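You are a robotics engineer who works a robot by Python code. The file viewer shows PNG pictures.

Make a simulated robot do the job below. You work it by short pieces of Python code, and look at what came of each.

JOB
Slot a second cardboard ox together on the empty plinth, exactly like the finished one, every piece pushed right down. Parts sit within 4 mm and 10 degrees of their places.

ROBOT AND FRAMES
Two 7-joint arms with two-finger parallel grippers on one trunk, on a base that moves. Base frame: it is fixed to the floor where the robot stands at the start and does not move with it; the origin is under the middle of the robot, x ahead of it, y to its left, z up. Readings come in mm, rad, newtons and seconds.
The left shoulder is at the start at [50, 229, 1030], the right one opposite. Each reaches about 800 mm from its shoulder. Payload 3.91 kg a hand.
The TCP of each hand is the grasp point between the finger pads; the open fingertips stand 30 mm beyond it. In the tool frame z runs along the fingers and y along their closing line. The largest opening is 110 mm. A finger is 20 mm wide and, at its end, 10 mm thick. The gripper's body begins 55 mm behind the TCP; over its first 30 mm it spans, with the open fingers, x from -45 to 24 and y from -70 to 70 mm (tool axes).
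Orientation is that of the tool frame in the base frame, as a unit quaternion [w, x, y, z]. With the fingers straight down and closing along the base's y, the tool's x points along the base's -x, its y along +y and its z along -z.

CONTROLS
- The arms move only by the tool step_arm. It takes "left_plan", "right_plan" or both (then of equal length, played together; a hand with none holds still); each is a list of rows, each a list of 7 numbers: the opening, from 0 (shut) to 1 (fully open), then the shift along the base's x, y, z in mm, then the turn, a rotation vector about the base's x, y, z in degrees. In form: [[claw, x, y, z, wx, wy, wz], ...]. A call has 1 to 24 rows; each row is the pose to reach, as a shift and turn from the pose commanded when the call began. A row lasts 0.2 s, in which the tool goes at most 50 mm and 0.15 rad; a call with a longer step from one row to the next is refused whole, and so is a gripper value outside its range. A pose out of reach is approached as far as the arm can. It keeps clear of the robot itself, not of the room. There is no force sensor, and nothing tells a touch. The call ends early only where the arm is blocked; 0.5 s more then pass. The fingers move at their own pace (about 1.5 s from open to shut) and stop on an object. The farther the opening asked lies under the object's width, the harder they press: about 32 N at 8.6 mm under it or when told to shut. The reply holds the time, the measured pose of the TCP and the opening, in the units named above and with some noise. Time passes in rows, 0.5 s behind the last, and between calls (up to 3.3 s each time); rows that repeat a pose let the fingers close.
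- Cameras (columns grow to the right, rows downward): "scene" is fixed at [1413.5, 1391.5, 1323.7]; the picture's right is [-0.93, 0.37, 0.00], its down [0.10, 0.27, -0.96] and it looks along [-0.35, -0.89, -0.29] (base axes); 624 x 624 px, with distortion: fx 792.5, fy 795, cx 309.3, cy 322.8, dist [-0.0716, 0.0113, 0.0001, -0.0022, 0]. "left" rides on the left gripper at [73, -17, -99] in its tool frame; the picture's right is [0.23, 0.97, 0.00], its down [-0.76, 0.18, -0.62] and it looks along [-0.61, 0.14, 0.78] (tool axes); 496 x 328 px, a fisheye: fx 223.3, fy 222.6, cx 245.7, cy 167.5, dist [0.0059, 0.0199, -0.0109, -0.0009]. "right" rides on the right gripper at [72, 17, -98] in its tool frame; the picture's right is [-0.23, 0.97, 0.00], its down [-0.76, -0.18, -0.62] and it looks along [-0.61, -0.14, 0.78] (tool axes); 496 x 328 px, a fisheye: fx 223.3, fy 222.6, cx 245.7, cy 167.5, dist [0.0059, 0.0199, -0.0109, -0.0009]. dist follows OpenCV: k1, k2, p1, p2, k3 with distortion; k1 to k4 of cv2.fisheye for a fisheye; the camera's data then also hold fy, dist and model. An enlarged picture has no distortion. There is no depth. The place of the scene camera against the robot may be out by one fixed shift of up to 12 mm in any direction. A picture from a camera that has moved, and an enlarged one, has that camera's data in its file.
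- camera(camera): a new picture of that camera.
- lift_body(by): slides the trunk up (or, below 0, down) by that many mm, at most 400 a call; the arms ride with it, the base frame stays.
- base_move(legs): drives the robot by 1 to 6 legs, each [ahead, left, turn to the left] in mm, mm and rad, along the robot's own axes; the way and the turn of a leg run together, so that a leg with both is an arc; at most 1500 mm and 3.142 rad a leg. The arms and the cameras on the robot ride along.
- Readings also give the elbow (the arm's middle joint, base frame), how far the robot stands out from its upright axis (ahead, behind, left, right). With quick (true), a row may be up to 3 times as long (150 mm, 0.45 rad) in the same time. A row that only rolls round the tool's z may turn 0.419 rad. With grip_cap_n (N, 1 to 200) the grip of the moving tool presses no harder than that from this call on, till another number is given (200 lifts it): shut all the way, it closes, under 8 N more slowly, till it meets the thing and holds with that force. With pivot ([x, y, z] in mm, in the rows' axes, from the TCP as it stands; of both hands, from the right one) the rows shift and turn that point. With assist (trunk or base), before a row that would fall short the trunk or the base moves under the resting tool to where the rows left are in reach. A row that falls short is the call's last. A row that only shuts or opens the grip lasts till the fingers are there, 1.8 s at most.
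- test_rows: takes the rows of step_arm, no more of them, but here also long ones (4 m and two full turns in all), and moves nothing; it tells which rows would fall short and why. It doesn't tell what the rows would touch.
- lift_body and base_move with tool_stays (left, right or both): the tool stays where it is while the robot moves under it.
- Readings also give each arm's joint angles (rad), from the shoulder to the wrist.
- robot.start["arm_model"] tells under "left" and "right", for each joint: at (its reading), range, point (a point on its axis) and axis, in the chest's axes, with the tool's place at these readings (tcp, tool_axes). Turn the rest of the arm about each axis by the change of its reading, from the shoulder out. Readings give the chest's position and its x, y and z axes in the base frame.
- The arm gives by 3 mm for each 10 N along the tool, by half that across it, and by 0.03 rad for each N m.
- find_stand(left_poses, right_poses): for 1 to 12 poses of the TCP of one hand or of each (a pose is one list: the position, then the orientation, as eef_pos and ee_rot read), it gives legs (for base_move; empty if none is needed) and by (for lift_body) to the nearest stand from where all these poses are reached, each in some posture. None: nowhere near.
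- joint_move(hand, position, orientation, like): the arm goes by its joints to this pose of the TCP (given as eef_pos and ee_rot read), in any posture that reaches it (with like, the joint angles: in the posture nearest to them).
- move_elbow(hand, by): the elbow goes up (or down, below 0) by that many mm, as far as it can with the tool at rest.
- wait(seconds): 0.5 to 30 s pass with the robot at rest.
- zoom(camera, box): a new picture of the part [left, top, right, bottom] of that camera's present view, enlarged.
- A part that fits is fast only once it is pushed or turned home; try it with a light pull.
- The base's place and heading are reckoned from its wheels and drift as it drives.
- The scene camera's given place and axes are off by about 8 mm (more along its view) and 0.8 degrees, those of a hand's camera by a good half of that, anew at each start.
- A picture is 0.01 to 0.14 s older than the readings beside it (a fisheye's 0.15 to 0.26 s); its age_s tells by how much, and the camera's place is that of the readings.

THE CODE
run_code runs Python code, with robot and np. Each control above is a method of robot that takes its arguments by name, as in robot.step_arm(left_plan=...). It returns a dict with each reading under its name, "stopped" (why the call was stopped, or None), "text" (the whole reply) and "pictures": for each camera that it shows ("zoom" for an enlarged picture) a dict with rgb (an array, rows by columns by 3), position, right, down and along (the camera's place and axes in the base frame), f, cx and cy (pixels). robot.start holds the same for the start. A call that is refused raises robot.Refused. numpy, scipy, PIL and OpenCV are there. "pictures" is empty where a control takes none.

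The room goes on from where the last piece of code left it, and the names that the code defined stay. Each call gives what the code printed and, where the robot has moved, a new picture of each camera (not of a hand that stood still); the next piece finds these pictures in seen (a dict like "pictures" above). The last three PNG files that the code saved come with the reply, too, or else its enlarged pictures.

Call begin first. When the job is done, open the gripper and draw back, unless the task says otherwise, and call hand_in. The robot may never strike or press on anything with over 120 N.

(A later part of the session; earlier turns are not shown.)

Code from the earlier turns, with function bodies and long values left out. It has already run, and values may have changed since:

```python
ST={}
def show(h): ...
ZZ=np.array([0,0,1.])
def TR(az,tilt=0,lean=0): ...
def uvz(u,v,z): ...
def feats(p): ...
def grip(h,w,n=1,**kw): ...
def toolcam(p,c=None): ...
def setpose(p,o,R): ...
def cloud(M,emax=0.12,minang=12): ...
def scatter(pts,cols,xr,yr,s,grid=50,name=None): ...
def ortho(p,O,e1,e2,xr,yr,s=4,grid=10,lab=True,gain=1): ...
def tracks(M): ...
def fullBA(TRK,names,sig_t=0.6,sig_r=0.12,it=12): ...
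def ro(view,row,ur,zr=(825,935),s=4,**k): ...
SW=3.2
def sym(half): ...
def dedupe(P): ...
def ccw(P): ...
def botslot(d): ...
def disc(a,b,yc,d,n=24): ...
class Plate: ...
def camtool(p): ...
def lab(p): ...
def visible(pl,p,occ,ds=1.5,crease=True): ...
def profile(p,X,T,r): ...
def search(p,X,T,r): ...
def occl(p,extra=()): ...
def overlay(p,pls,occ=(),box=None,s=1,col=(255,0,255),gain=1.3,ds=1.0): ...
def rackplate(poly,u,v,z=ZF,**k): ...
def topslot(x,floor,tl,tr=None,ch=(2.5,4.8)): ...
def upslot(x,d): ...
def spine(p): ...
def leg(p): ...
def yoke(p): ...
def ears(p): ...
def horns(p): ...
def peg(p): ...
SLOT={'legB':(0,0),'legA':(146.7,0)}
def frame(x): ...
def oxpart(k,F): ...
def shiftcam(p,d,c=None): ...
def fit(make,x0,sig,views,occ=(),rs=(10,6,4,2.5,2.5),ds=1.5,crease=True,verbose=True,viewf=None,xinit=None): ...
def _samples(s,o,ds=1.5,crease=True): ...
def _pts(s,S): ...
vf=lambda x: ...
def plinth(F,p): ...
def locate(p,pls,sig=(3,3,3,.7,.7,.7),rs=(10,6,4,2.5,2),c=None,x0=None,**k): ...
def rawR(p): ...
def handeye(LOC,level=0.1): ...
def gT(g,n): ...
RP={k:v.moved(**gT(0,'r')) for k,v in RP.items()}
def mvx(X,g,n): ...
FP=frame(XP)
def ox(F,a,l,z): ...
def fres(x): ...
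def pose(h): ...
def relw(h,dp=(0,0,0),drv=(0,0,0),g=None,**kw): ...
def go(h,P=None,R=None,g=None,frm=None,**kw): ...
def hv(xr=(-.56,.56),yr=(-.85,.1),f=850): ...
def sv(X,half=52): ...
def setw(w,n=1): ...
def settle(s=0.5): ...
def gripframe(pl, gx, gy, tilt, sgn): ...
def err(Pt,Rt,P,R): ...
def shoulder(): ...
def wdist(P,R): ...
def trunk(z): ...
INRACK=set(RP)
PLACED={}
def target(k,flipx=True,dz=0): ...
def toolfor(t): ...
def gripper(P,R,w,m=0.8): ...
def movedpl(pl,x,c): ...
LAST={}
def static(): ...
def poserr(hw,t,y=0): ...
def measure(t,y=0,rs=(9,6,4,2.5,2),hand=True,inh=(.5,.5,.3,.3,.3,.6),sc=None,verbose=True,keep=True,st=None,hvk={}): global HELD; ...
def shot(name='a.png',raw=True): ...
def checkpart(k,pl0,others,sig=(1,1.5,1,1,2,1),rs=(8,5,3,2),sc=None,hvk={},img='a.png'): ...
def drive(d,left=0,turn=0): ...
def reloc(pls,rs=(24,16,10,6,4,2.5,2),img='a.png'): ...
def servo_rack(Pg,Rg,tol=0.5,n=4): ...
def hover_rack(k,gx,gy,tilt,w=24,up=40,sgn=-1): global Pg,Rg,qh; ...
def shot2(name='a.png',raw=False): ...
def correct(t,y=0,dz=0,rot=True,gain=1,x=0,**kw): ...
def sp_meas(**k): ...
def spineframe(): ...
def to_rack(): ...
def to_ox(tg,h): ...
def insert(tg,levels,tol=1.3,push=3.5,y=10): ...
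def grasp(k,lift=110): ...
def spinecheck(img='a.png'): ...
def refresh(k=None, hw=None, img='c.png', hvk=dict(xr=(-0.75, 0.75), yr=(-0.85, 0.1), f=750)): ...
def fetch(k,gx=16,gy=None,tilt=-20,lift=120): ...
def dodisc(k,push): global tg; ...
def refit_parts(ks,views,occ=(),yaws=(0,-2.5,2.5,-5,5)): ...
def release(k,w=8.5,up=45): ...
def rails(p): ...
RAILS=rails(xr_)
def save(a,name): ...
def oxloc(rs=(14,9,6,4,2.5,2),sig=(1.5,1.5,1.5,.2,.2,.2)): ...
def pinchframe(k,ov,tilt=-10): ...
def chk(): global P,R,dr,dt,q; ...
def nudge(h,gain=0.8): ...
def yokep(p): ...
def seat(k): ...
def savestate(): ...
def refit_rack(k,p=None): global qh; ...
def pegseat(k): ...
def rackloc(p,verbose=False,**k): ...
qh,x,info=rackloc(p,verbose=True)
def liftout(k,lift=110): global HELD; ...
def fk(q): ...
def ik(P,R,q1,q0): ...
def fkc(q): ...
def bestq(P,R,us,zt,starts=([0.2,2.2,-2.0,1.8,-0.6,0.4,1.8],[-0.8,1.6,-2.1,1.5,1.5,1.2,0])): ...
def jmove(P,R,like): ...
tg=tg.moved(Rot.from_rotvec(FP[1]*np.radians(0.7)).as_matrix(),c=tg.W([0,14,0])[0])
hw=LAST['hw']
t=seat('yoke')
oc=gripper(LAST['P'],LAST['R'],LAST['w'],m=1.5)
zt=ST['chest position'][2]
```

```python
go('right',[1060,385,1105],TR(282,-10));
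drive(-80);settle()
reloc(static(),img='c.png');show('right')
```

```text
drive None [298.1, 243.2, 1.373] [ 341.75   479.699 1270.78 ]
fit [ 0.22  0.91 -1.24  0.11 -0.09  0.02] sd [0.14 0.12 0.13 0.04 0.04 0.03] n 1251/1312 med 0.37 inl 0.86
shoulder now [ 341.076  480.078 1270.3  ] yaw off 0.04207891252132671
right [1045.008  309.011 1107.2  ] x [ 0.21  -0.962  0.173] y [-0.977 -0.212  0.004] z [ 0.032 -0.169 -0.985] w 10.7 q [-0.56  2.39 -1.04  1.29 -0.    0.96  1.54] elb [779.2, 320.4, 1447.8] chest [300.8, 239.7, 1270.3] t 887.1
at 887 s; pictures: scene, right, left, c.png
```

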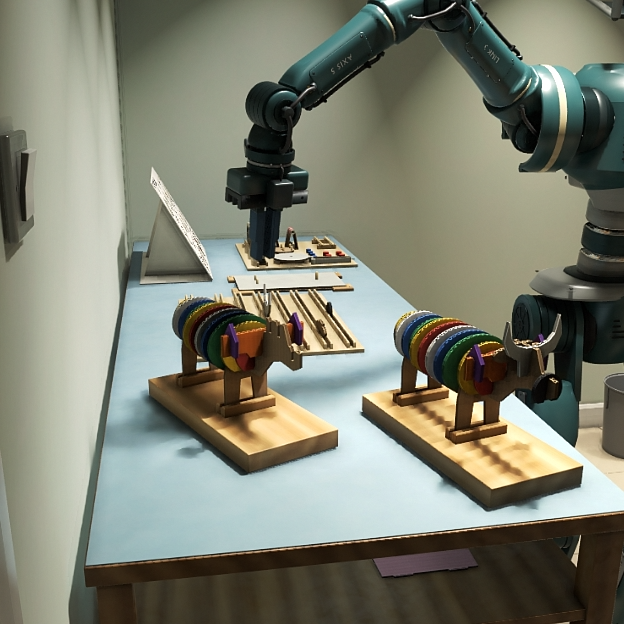

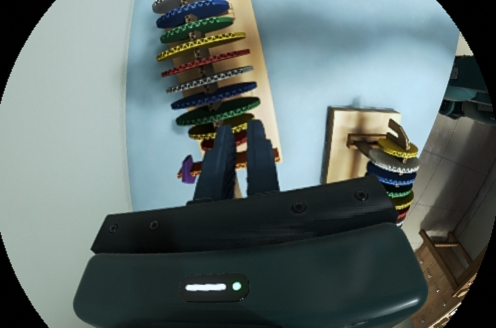

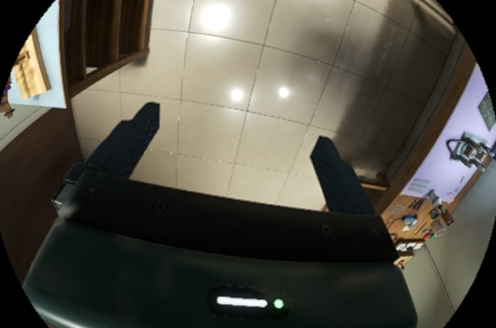

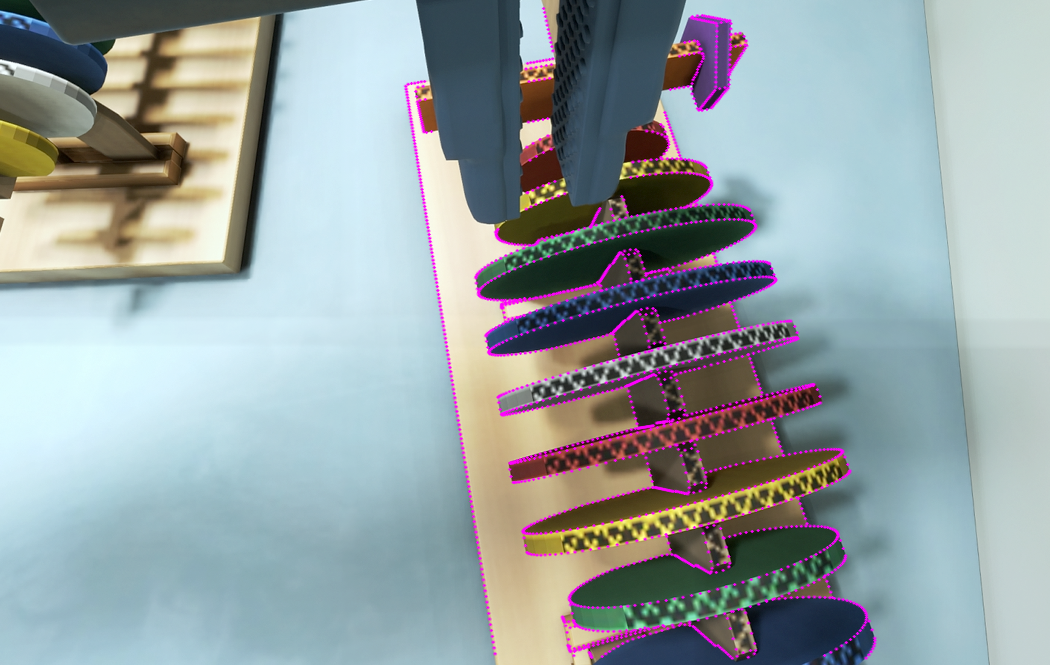

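```python
setw(24)
go('right',uvz(250,960,1090),TR(272,-15));show('right')
go('right',uvz(100,900,1010),TR(258.8,-20));show('right')
hover_rack('ears',16,21,-20);show('right')
save(overlay(qh,[RP[n] for n in INRACK]+list(RAILS),ds=3,gain=1.4),'c.png')
```

```text
right [ 989.288   63.57  1089.4  ] x [ 0.039 -0.966  0.255] y [-0.999 -0.041 -0.001] z [ 0.011 -0.255 -0.967] w 24.3 q [-0.15  2.31 -1.7   1.52 -0.    0.72  1.25] elb [777.7, 220.9, 1462.8] chest [300.8, 240.0, 1270.3] t 890.0
right [ 901.39   -74.595 1011.1  ] x [-0.183 -0.921  0.344] y [-0.981  0.195 -0.   ] z [-0.067 -0.338 -0.939] w 24.3 q [ 0.13  2.09 -2.18  1.55  0.14  0.48  1.15] elb [801.0, 159.5, 1409.4] chest [300.8, 239.9, 1270.3] t 892.0
 hover err [-0.4 -1.2  0.4] [-0.38  0.01  0.07] inl 0.91 wd 405
right [821.829   8.047 917.6  ] x [-0.182 -0.924  0.335] y [-0.981  0.196  0.007] z [-0.073 -0.327 -0.942] w 24.3 q [-0.04  1.98 -1.91  1.9   0.19  0.06  1.25] elb [819.6, 180.9, 1375.4] chest [300.8, 239.7, 1270.3] t 895.6
at 896 s; pictures: scene, right, c.png
```

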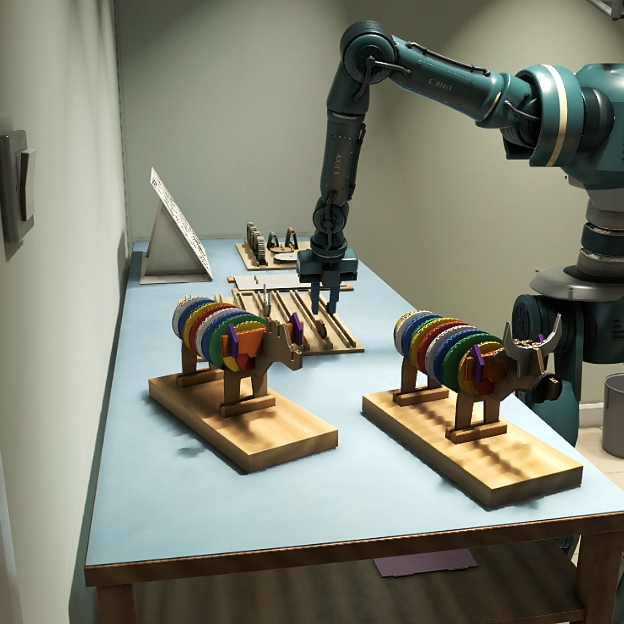

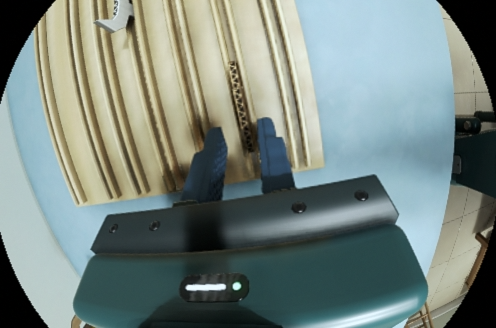

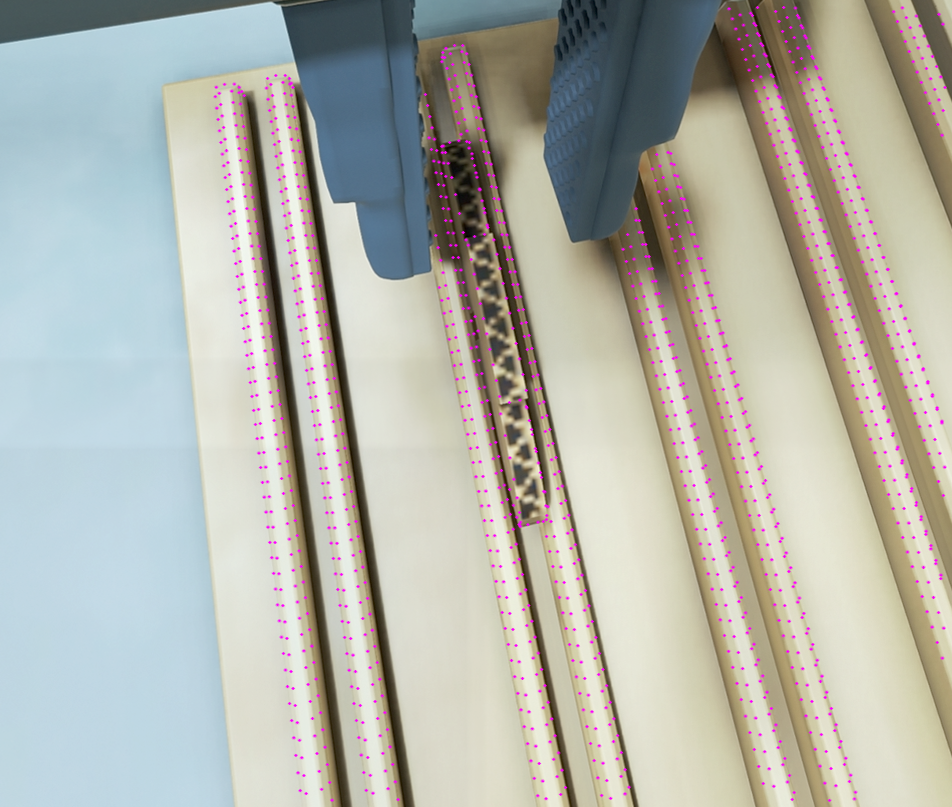

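```python
grasp('ears',100);show('right')
```

```text
rack err uvz [ 1.56 -0.97 -0.32] rot [0.3  0.12 0.13] n 1111 med 0.44 inl 0.83 loc [ 0.2 -0.1 -0.8 -0.1 -0.2  0.1]
 rack err uvz [-1.53 -0.32 -0.35] rot [0.3  0.18 0.11] n 1123 med 0.44 inl 0.82 loc [ 0.5 -0.1 -0.4 -0.1 -0.2  0. ]
 rack err uvz [-0.6  -0.26 -0.38] rot [-0.38 -0.07  0.1 ] n 1122 med 0.43 inl 0.83 loc [-0.2  0.3 -0.7 -0.1 -0.2 -0. ]
 width 5.2
 gripped; piece moved [ 0.01  0.01  0.34  0.07  0.05 -0.  ] inl 0.81 tip on piece [[15.6 21.4 -0. ]]
right [820.73    6.846 977.6  ] x [-0.177 -0.925  0.335] y [-0.982  0.191  0.008] z [-0.072 -0.328 -0.942] w 5.2 q [-0.07  2.16 -1.92  2.    0.18  0.15  1.19] elb [798.5, 192.2, 1425.9] chest [301.0, 239.7, 1270.3] t 903.8
at 904 s; pictures: scene, right, c.png
```

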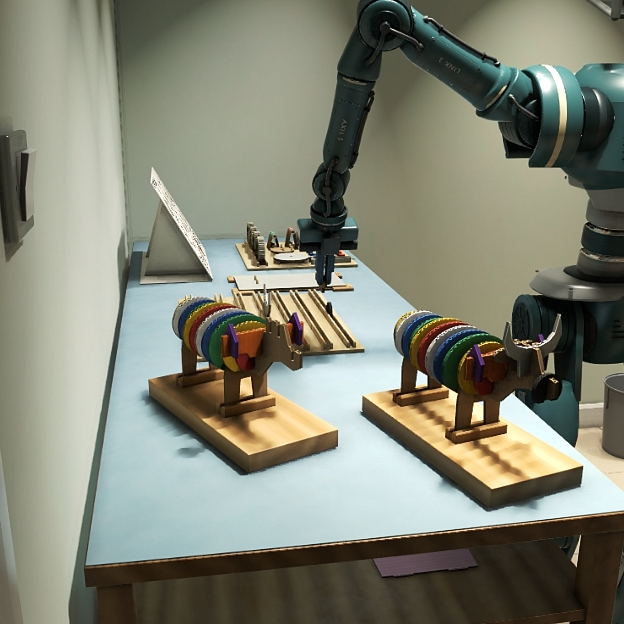

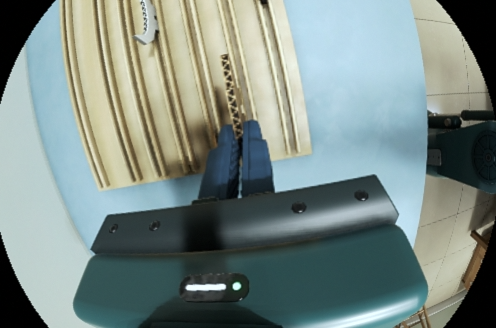

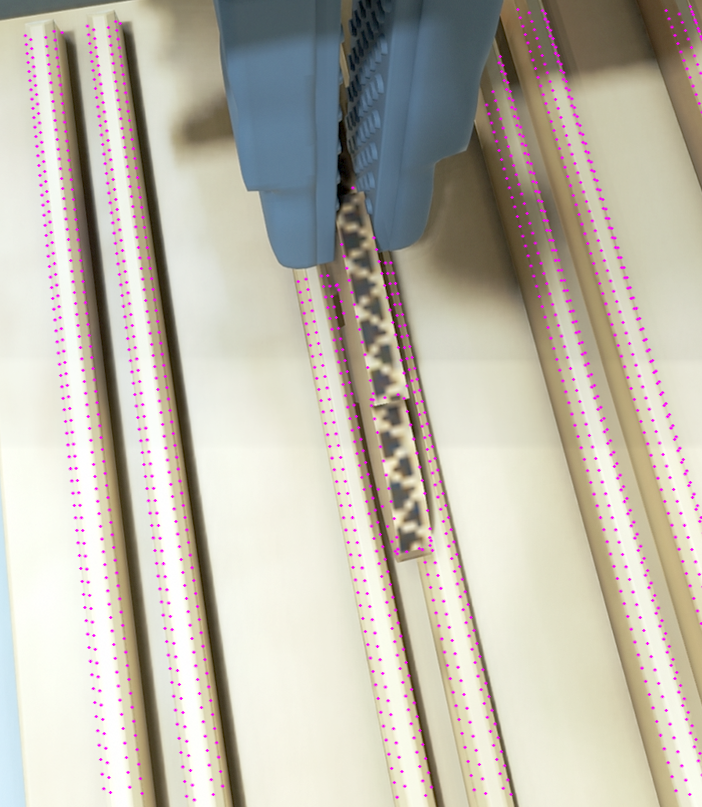

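```python
tg=seat('ears')
d,r=to_ox(tg,57)
hw=LAST['hw'];oc=LAST['st']+gripper(LAST['P'],LAST['R'],LAST['w'],m=1.8)[:2]
def withslot(P,dnew):
    P=P.copy();m=(abs(abs(P[:,0])-SW)<1e-6)&(P[:,1]>8)&(P[:,1]<25);P[m,1]=dnew;return P
x,info=fit(lambda x:[Plate(withslot(hw.poly,x[0]),hw.O,hw.e1,hw.e2)],[17.1],[2],LAST['vs'],occ=oc,rs=(8,5,3,2.5),ds=0.8)
shot('c.png');show('right')
```

```text
wd 464 zt 1081
 piece a,l,z [-2.84  3.95 56.93] rot [-0.28 -0.15 -0.17] | tool [ 1.27  0.71 -0.43 -0.02  0.14  0.14] inhand [-0.91 -0.   -0.04  0.03 -0.04 -0.5 ] sc [ 0.14  0.07 -0.29] n 2394 med 0.35 inl 0.88
fit [16.89] sd [0.13] n 579/615 med 0.37 inl 0.87
right [1042.346  393.809 1081.7  ] x [0.921 0.199 0.335] y [ 0.21  -0.978  0.002] z [ 0.328  0.069 -0.942] w 5.2 q [-0.35  2.34 -0.84  1.54 -0.49  0.46  0.46] elb [777.8, 278.5, 1460.6] chest [300.4, 240.6, 1271.4] t 911.2
at 911 s; pictures: scene, right, c.png
```

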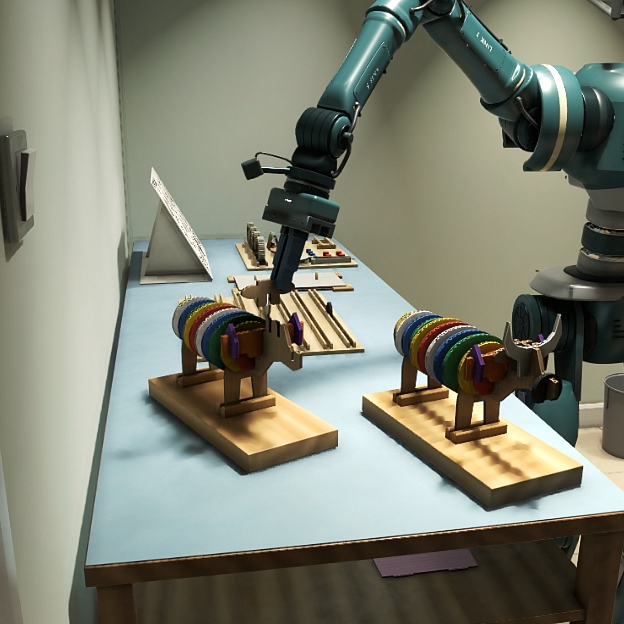

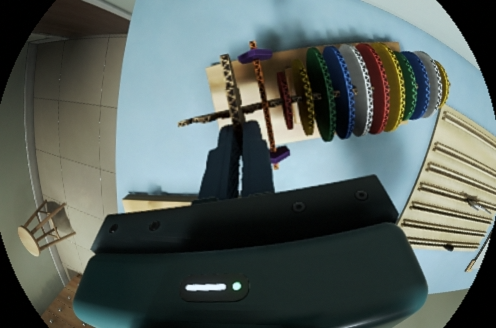

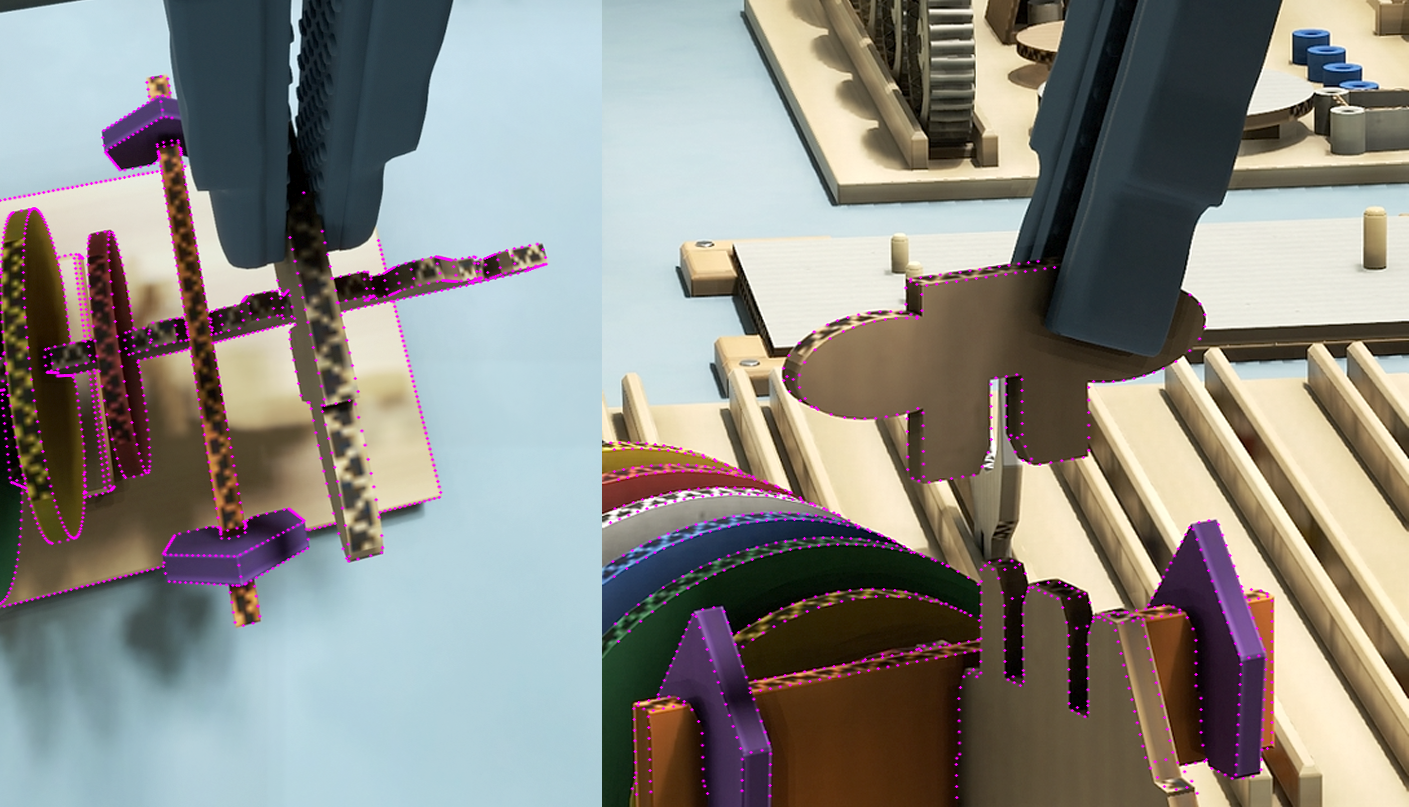

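```python
SLOT['ears']=(SLOT['ears'][0],SLOT['ears'][1]+0.2);tg=seat('ears')
correct(tg,y=10,dz=43-d[2],gain=0.85,step_=4,hold=1);settle()
d,r=measure(tg,y=10)
d=insert(tg,[23,12,3],tol=1.0,push=-0.2)
shot('c.png')
```

```text
piece a,l,z [ 0.57  0.68 43.34] rot [ 0.12  0.04 -0.22] | tool [ 0.96 -0.14 -0.62  0.03  0.16  0.07] inhand [ 0.02  0.23 -0.02 -0.   -0.01 -0.02] sc [ 0.15 -0.11 -0.3 ] n 2407 med 0.39 inl 0.88
 piece a,l,z [ 0.27 -0.28 24.12] rot [ 0.1   0.03 -0.22] | tool [ 1.48  0.35 -0.39  0.    0.34  0.06] inhand [ 0.02  0.05 -0.01 -0.01  0.02 -0.04] sc [ 0.21 -0.15 -0.26] n 2272 med 0.41 inl 0.85
 piece a,l,z [ 0.11 -0.29 11.62] rot [ 0.25  0.16 -0.11] | tool [ 0.48 -1.48 -1.07  0.16  0.2   0.12] inhand [-0.03 -0.16  0.03  0.02  0.02  0.2 ] sc [ 0.46 -0.54 -0.14] n 2237 med 0.43 inl 0.82
 piece a,l,z [ 0.15 -0.37  2.7 ] rot [ 0.44  0.12 -0.14] | tool [ 1.02  0.12 -0.81  0.09  0.21  0.13] inhand [ 0.02  0.09 -0.01 -0.03  0.01  0.09] sc [ 0.29 -0.55 -0.29] n 2206 med 0.42 inl 0.85
 piece a,l,z [1.03 0.24 1.  ] rot [-0.25 -0.09 -0.15] | tool [ 0.28 -0.29 -0.41  0.01 -0.12  0.1 ] inhand [-0.03  0.33 -0.08 -0.03  0.02 -0.34] sc [ 0.27 -0.17 -0.09] n 1670 med 0.58 inl 0.71
at 921 s; pictures: scene, right, c.png
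```

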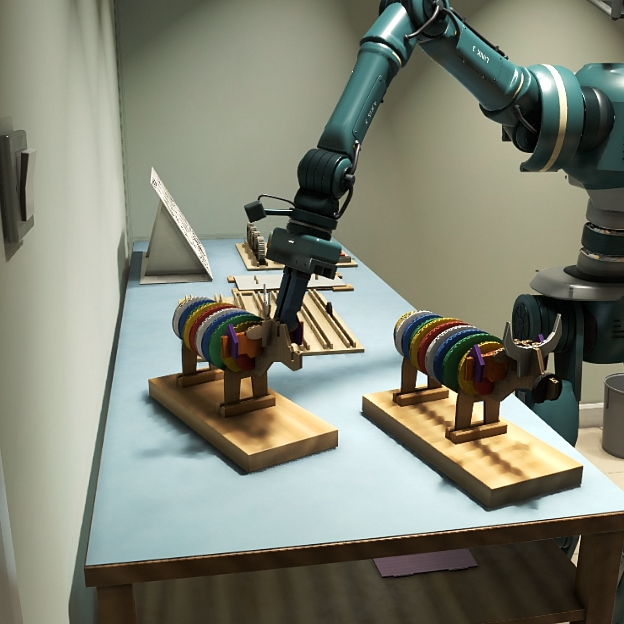

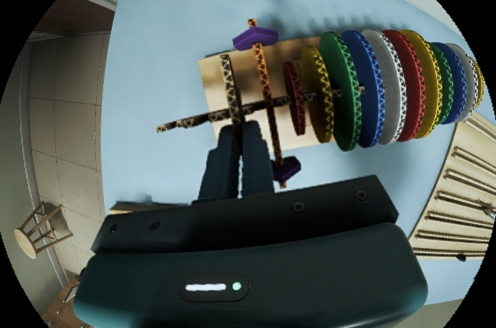

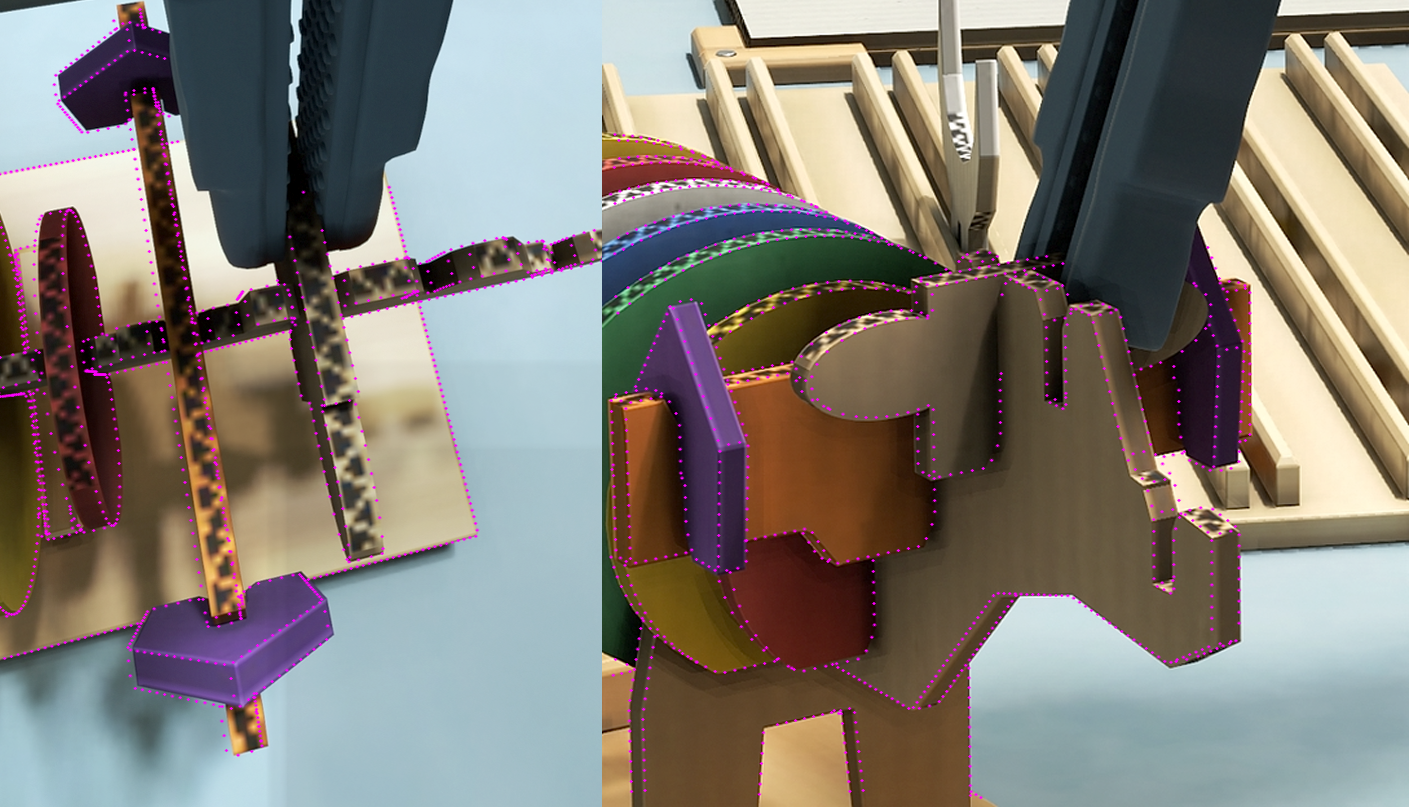

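```python
hw=LAST['hw'];refresh('ears',hw,img='c.png')
```

```text
spine at rear/front leg [array([ 0.77, -0.23, -0.65]), array([ 0.77,  0.03, -0.28])] rot [ 0.68  0.14 -0.1 ] inl 0.84
  ears against its seat a,l,z [0.12 0.09 0.65] rot [-0.43 -0.   -0.14]
at 921 s; pictures: c.png
```

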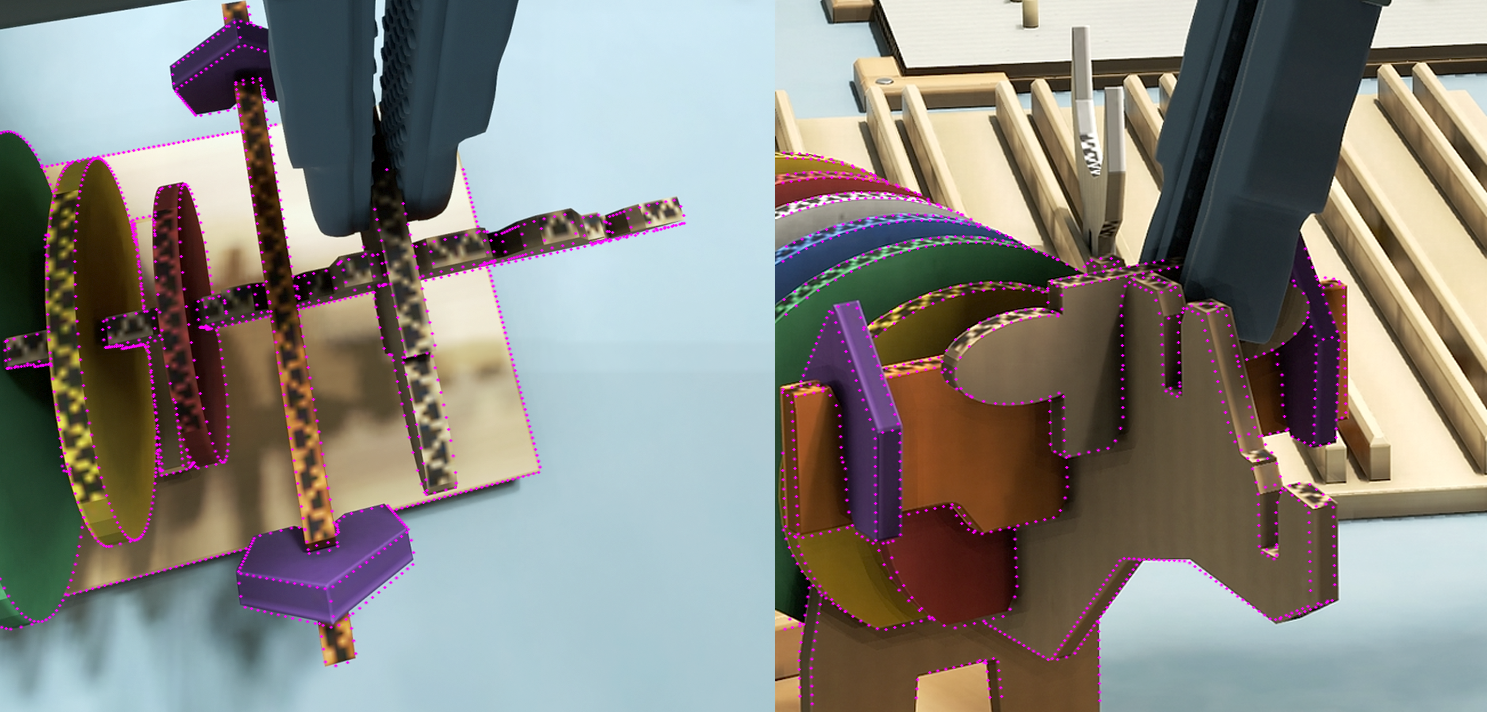

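```python
del PLACED['ears'];LAST['pre']=0
release('ears');
refit_parts(['yoke','pegB','ears'],LAST['vs'],gripper(LAST['P'],LAST['R'],LAST['w'],m=1.5),yaws=(0,));savestate();show('right')
```

```text
opened to 8.2
 spine at rear/front leg [array([ 0.39, -0.35, -0.66]), array([ 0.39,  0.01, -0.23])] rot [ 0.04  0.17 -0.14] inl 0.85
  ears against its seat a,l,z [-0.03  0.09  0.24] rot [ 0.08 -0.07 -0.85]
   pegA a,l,z [-0.03 -0.11 -0.01] rot [-0.38  0.18  0.17] n 306 inl 0.82
   yoke a,l,z [-0.1  -0.32  0.11] rot [ 0.14  0.06 -0.39] n 500 inl 0.86
   pegB a,l,z [ 0.05 -0.04 -0.16] rot [-0.02 -0.07  0.22] n 232 inl 0.87
   ears a,l,z [-0.04  0.07  0.22] rot [ 0.12 -0.04 -0.84] n 391 inl 0.83
right [1038.943  398.006 1074.8  ] x [0.922 0.204 0.328] y [ 0.217 -0.976 -0.002] z [ 0.319  0.073 -0.945] w 8.2 q [-0.36  2.34 -0.83  1.55 -0.5   0.45  0.47] elb [779.8, 283.6, 1458.3] chest [300.4, 240.7, 1271.4] t 926.9
at 927 s; pictures: scene, right, c.png
```

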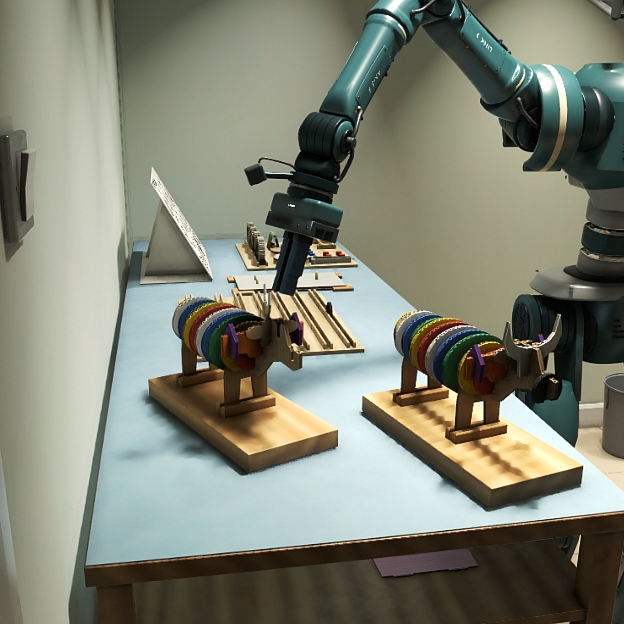

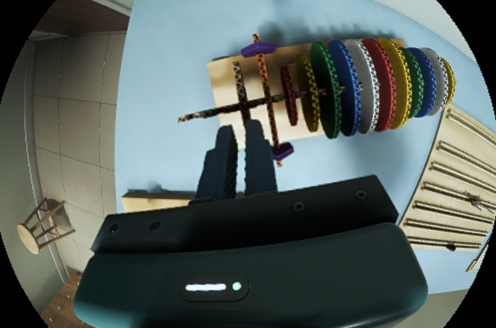

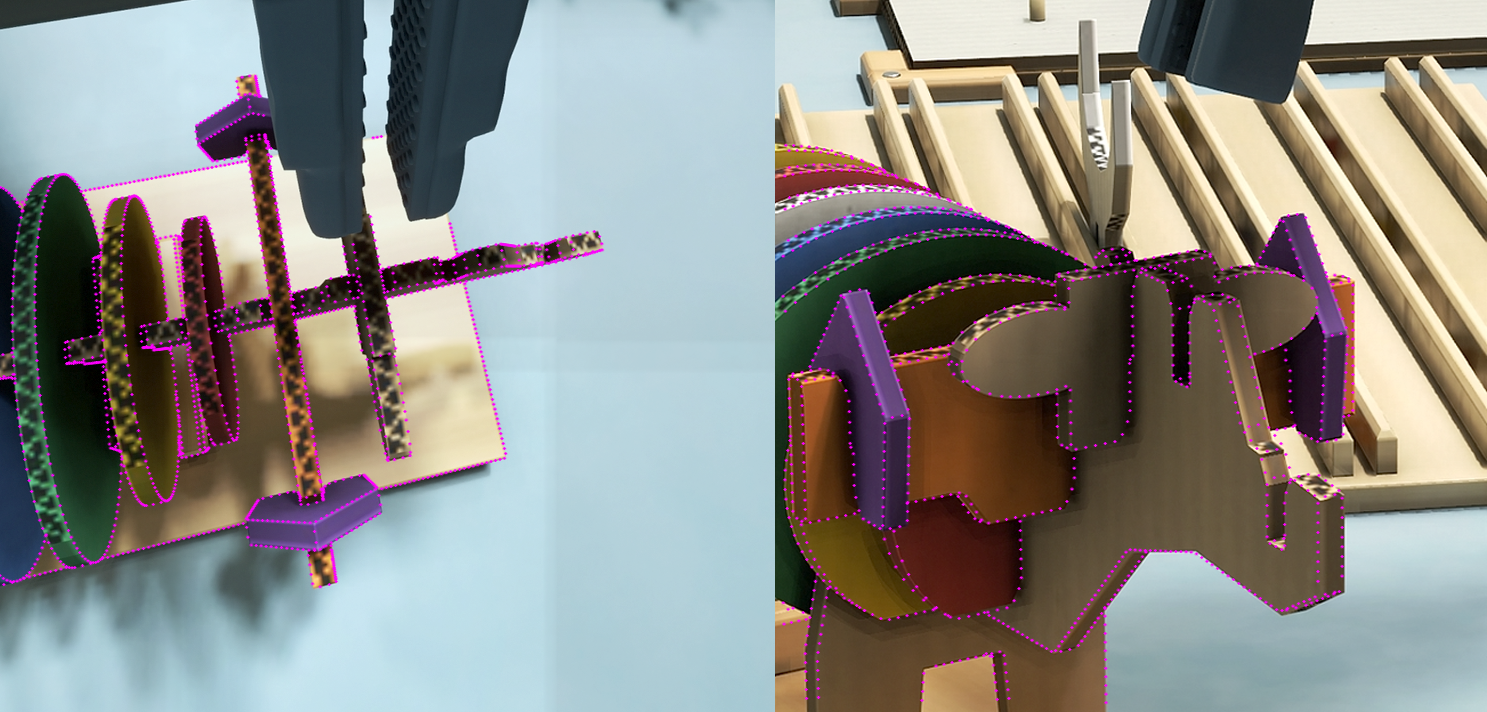

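```python
to_rack();show('right')
hover_rack('muzzle',15.5,19.5,-20);show('right')
save(overlay(qh,[RP[n] for n in INRACK]+list(RAILS),ds=3,gain=1.4),'c.png')
```

```text
right [ 928.799  -86.875 1011.   ] x [-0.179 -0.923  0.342] y [-0.982  0.191  0.003] z [-0.069 -0.335 -0.94 ] w 24.4 q [ 0.16  2.03 -2.24  1.4   0.18  0.58  1.13] elb [807.7, 155.8, 1388.6] chest [300.0, 240.0, 1268.5] t 933.4
 hover err [-2.   1.3 -1. ] [0.12 0.21 0.18] inl 0.89 wd 437
right [ 750.926 -124.606  918.7  ] x [-0.186 -0.921  0.342] y [-0.98   0.198 -0.001] z [-0.067 -0.335 -0.94 ] w 24.4 q [-0.65  1.6  -1.88  1.76  1.78  0.62 -0.27] elb [837.4, 170.4, 1272.0] chest [301.3, 240.4, 1274.0] t 939.4
at 939 s; pictures: scene, right, c.png
```

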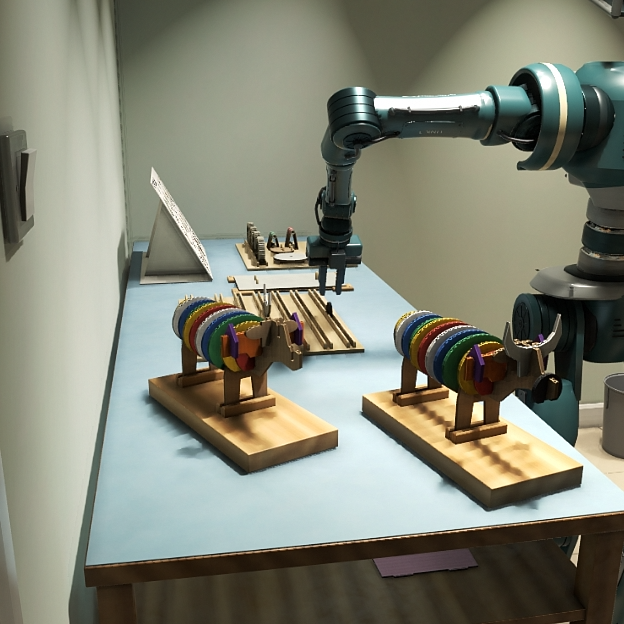

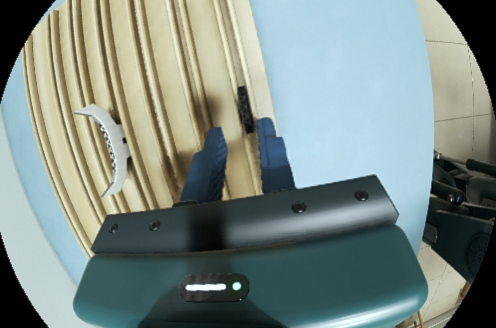

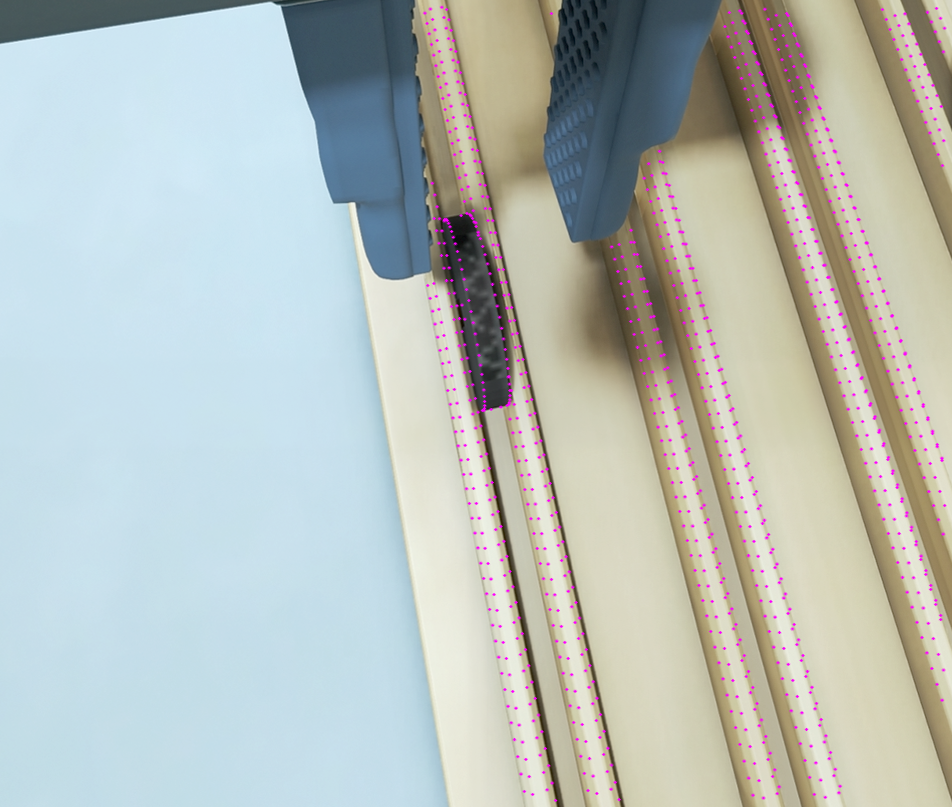

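```python
grasp('muzzle',120);show('right')
```

```text
rack err uvz [-0.27  0.48 -1.3 ] rot [ 0.09 -0.13 -0.3 ] n 817 med 0.41 inl 0.88 loc [ 1.3  0.4  0.6 -0.1 -0.   0.1]
 rack err uvz [0.25 0.35 0.27] rot [ 0.09  0.   -0.32] n 805 med 0.42 inl 0.89 loc [-0.2  0.2  0.8 -0.1  0.   0. ]
 width 5.0
 gripped; piece moved [-0.03 -0.   -0.16 -0.1   0.14 -0.  ] inl 0.88 tip on piece [[15.4 19.3 -0.2]]
right [ 748.326 -124.507  998.4  ] x [-0.176 -0.923  0.343] y [-0.982  0.188  0.002] z [-0.067 -0.336 -0.939] w 5.0 q [-0.74  1.74 -1.96  1.88  1.67  0.79 -0.24] elb [838.4, 200.0, 1301.9] chest [301.2, 240.5, 1274.0] t 946.4
at 946 s; pictures: scene, right, c.png
```

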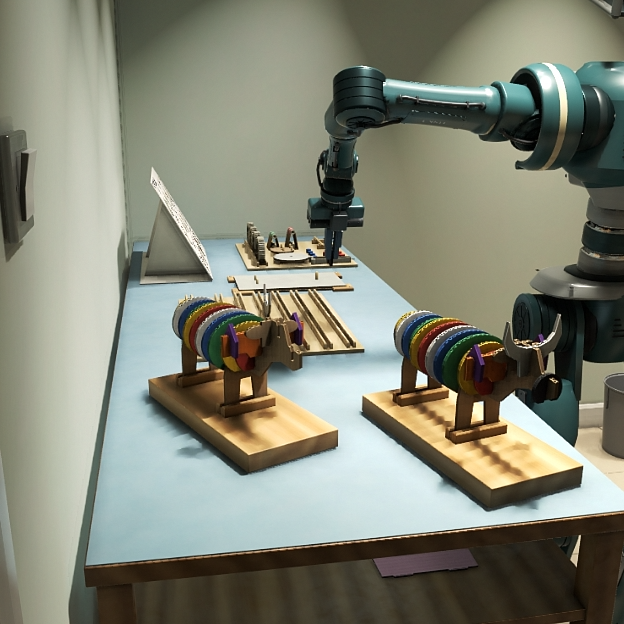

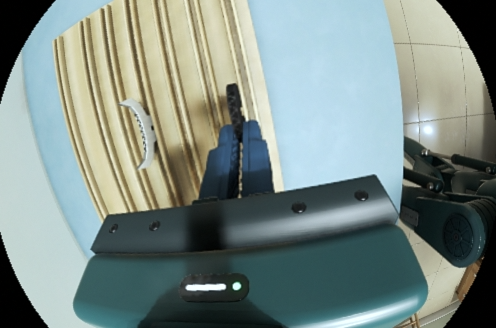

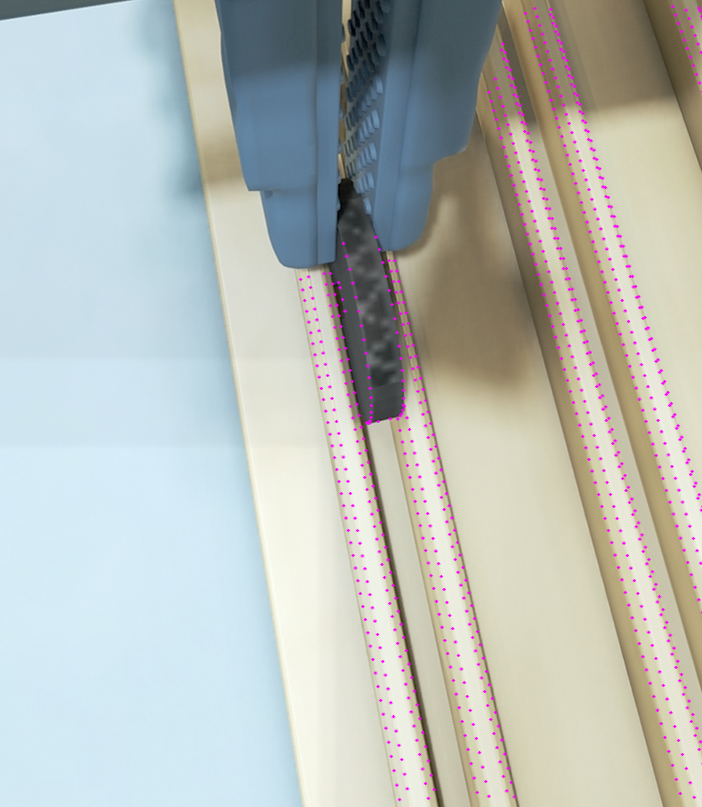

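```python
tg=seat('muzzle');Pt,Rt=toolfor(tg.moved(t=ZZ*81));print(Pt,wdist(Pt,Rt))
go('right',uvz(100,940,1050),TR(262,-20));show('right')
go('right',uvz(250,980,Pt[2]),TR(318,-20));show('right')
go('right',Pt,Rt);settle();show('right')
d,r=measure(tg,y=10,rs=(14,9,6,4,2.5,2),inh=(1,.6,.3,.3,.3,.6),sc=[tg.O+ZZ*50]);shot('c.png')
```

```text
[1028.722  452.37  1079.417] 470.70373963266684
right [ 940.794  -80.066 1047.1  ] x [-0.133 -0.932  0.337] y [-0.99   0.143  0.005] z [-0.053 -0.333 -0.941] w 5.0 q [-0.86  1.9  -1.82  1.4   1.06  0.9   0.58] elb [837.7, 241.3, 1330.7] chest [301.2, 240.4, 1274.0] t 948.3
right [1009.691   59.285 1080.   ] x [ 0.695 -0.629  0.35 ] y [-0.671 -0.742 -0.002] z [ 0.26  -0.233 -0.937] w 5.0 q [-0.57  2.28 -1.69  1.63  1.    0.57 -0.28] elb [796.0, 288.1, 1428.3] chest [300.5, 240.7, 1269.3] t 950.7
right [1030.404  450.4   1079.4  ] x [0.917 0.202 0.345] y [ 0.215 -0.977 -0.   ] z [ 0.337  0.074 -0.939] w 5.0 q [-0.67  2.55 -0.8   1.51  0.16  0.44  0.1 ] elb [747.4, 371.7, 1457.0] chest [300.5, 240.7, 1269.4] t 954.5
 piece a,l,z [-0.89  1.52 80.54] rot [ 0.06 -0.09  0.06] | tool [ 0.43  0.5  -0.37 -0.05  0.24  0.05] inhand [ 0.13  0.23 -0.14  0.15 -0.13 -0.07] sc [ 0.15 -0.2  -0.24] n 1811 med 0.42 inl 0.86
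at 954 s; pictures: scene, right, c.png
```

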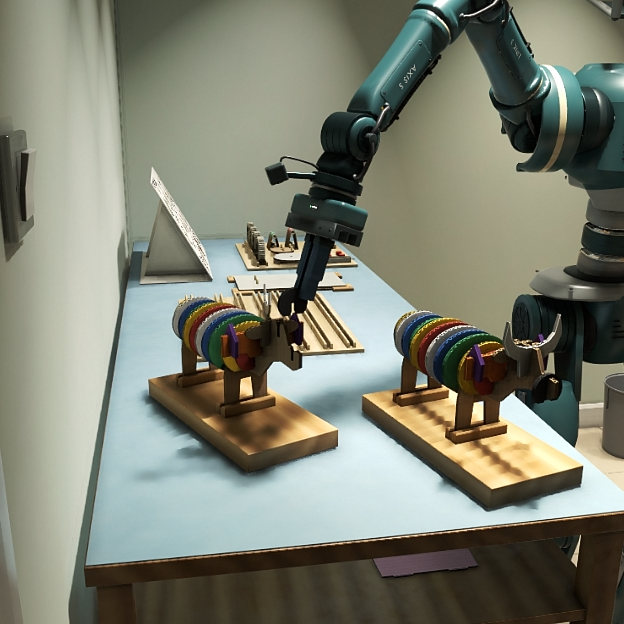

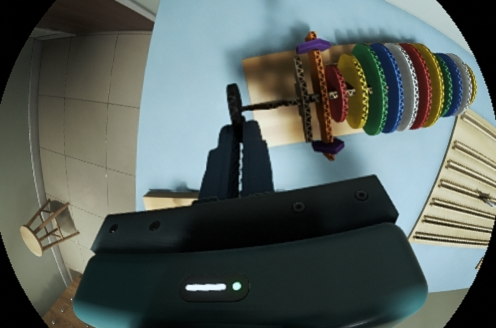

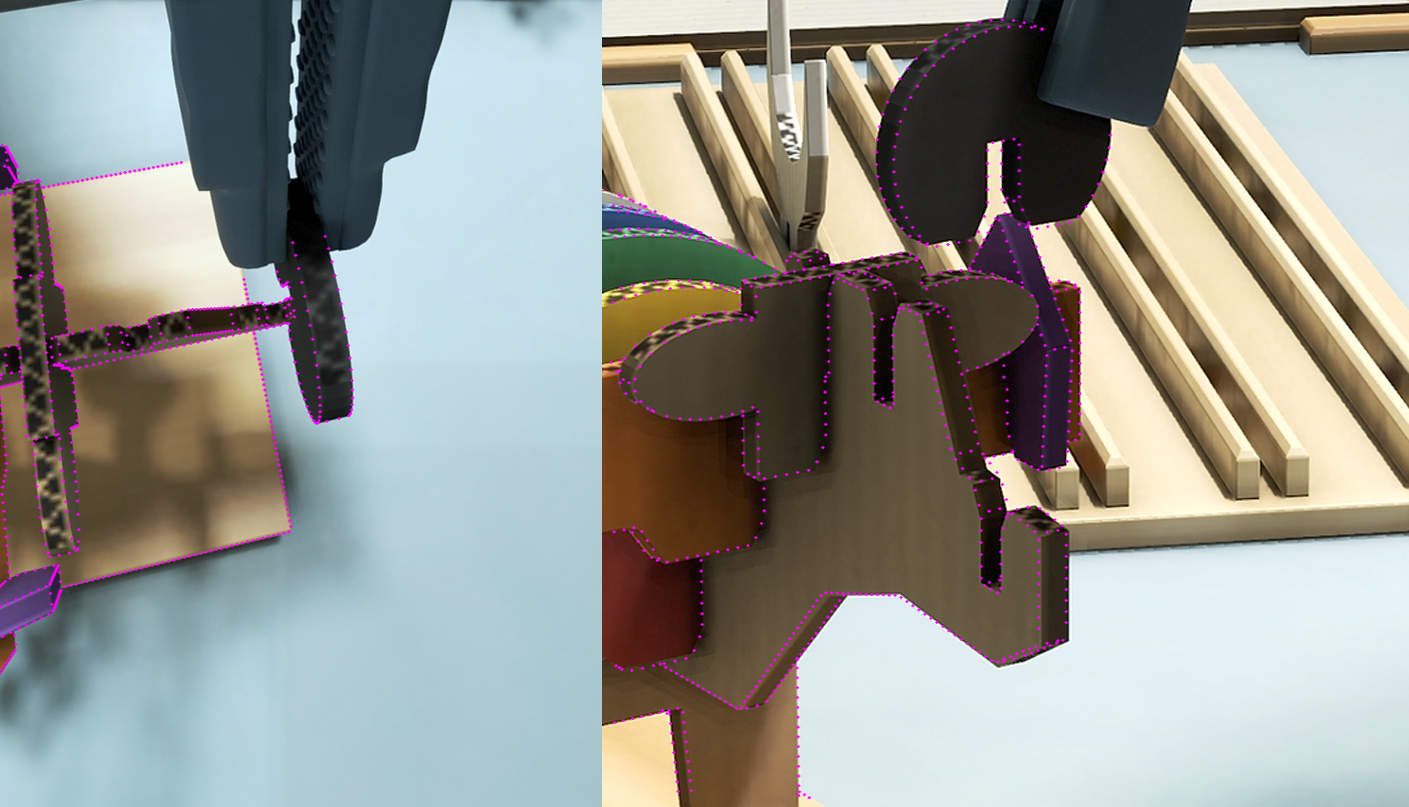

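```python
hw=LAST['hw'];oc=LAST['st']+gripper(LAST['P'],LAST['R'],LAST['w'],m=1.8)[:2]
def withslot(P,dnew):
    P=P.copy();m=(abs(abs(P[:,0])-SW)<1e-6)&(P[:,1]>8)&(P[:,1]<25);P[m,1]=dnew;return P
x,info=fit(lambda x:[Plate(withslot(hw.poly,x[0]),hw.O,hw.e1,hw.e2)],[16.5],[2],LAST['vs'],occ=oc,rs=(8,5,3,2.5),ds=0.8)
correct(tg,y=10,dz=42-d[2],gain=0.8,step_=6,hold=1);settle()
d,r=measure(tg,y=10,sc=[tg.O+ZZ*35]);shot('c.png');show('right')
```

```text
fit [16.51] sd [0.13] n 325/361 med 0.38 inl 0.85
 piece a,l,z [ 0.37  0.98 41.68] rot [ 0.01 -0.33  0.03] | tool [ 0.59 -0.24 -0.49 -0.02  0.21 -0.02] inhand [-0.03 -0.01 -0.04  0.14 -0.02 -0.09] sc [ 0.14 -0.06 -0.23] n 1624 med 0.40 inl 0.82
right [1028.302  453.298 1041.   ] x [0.917 0.202 0.345] y [ 0.215 -0.977 -0.   ] z [ 0.337  0.074 -0.939] w 5.0 q [-0.74  2.48 -0.73  1.5   0.1   0.36  0.15] elb [766.4, 374.4, 1432.5] chest [300.6, 239.9, 1269.3] t 956.7
at 957 s; pictures: scene, right, c.png
```

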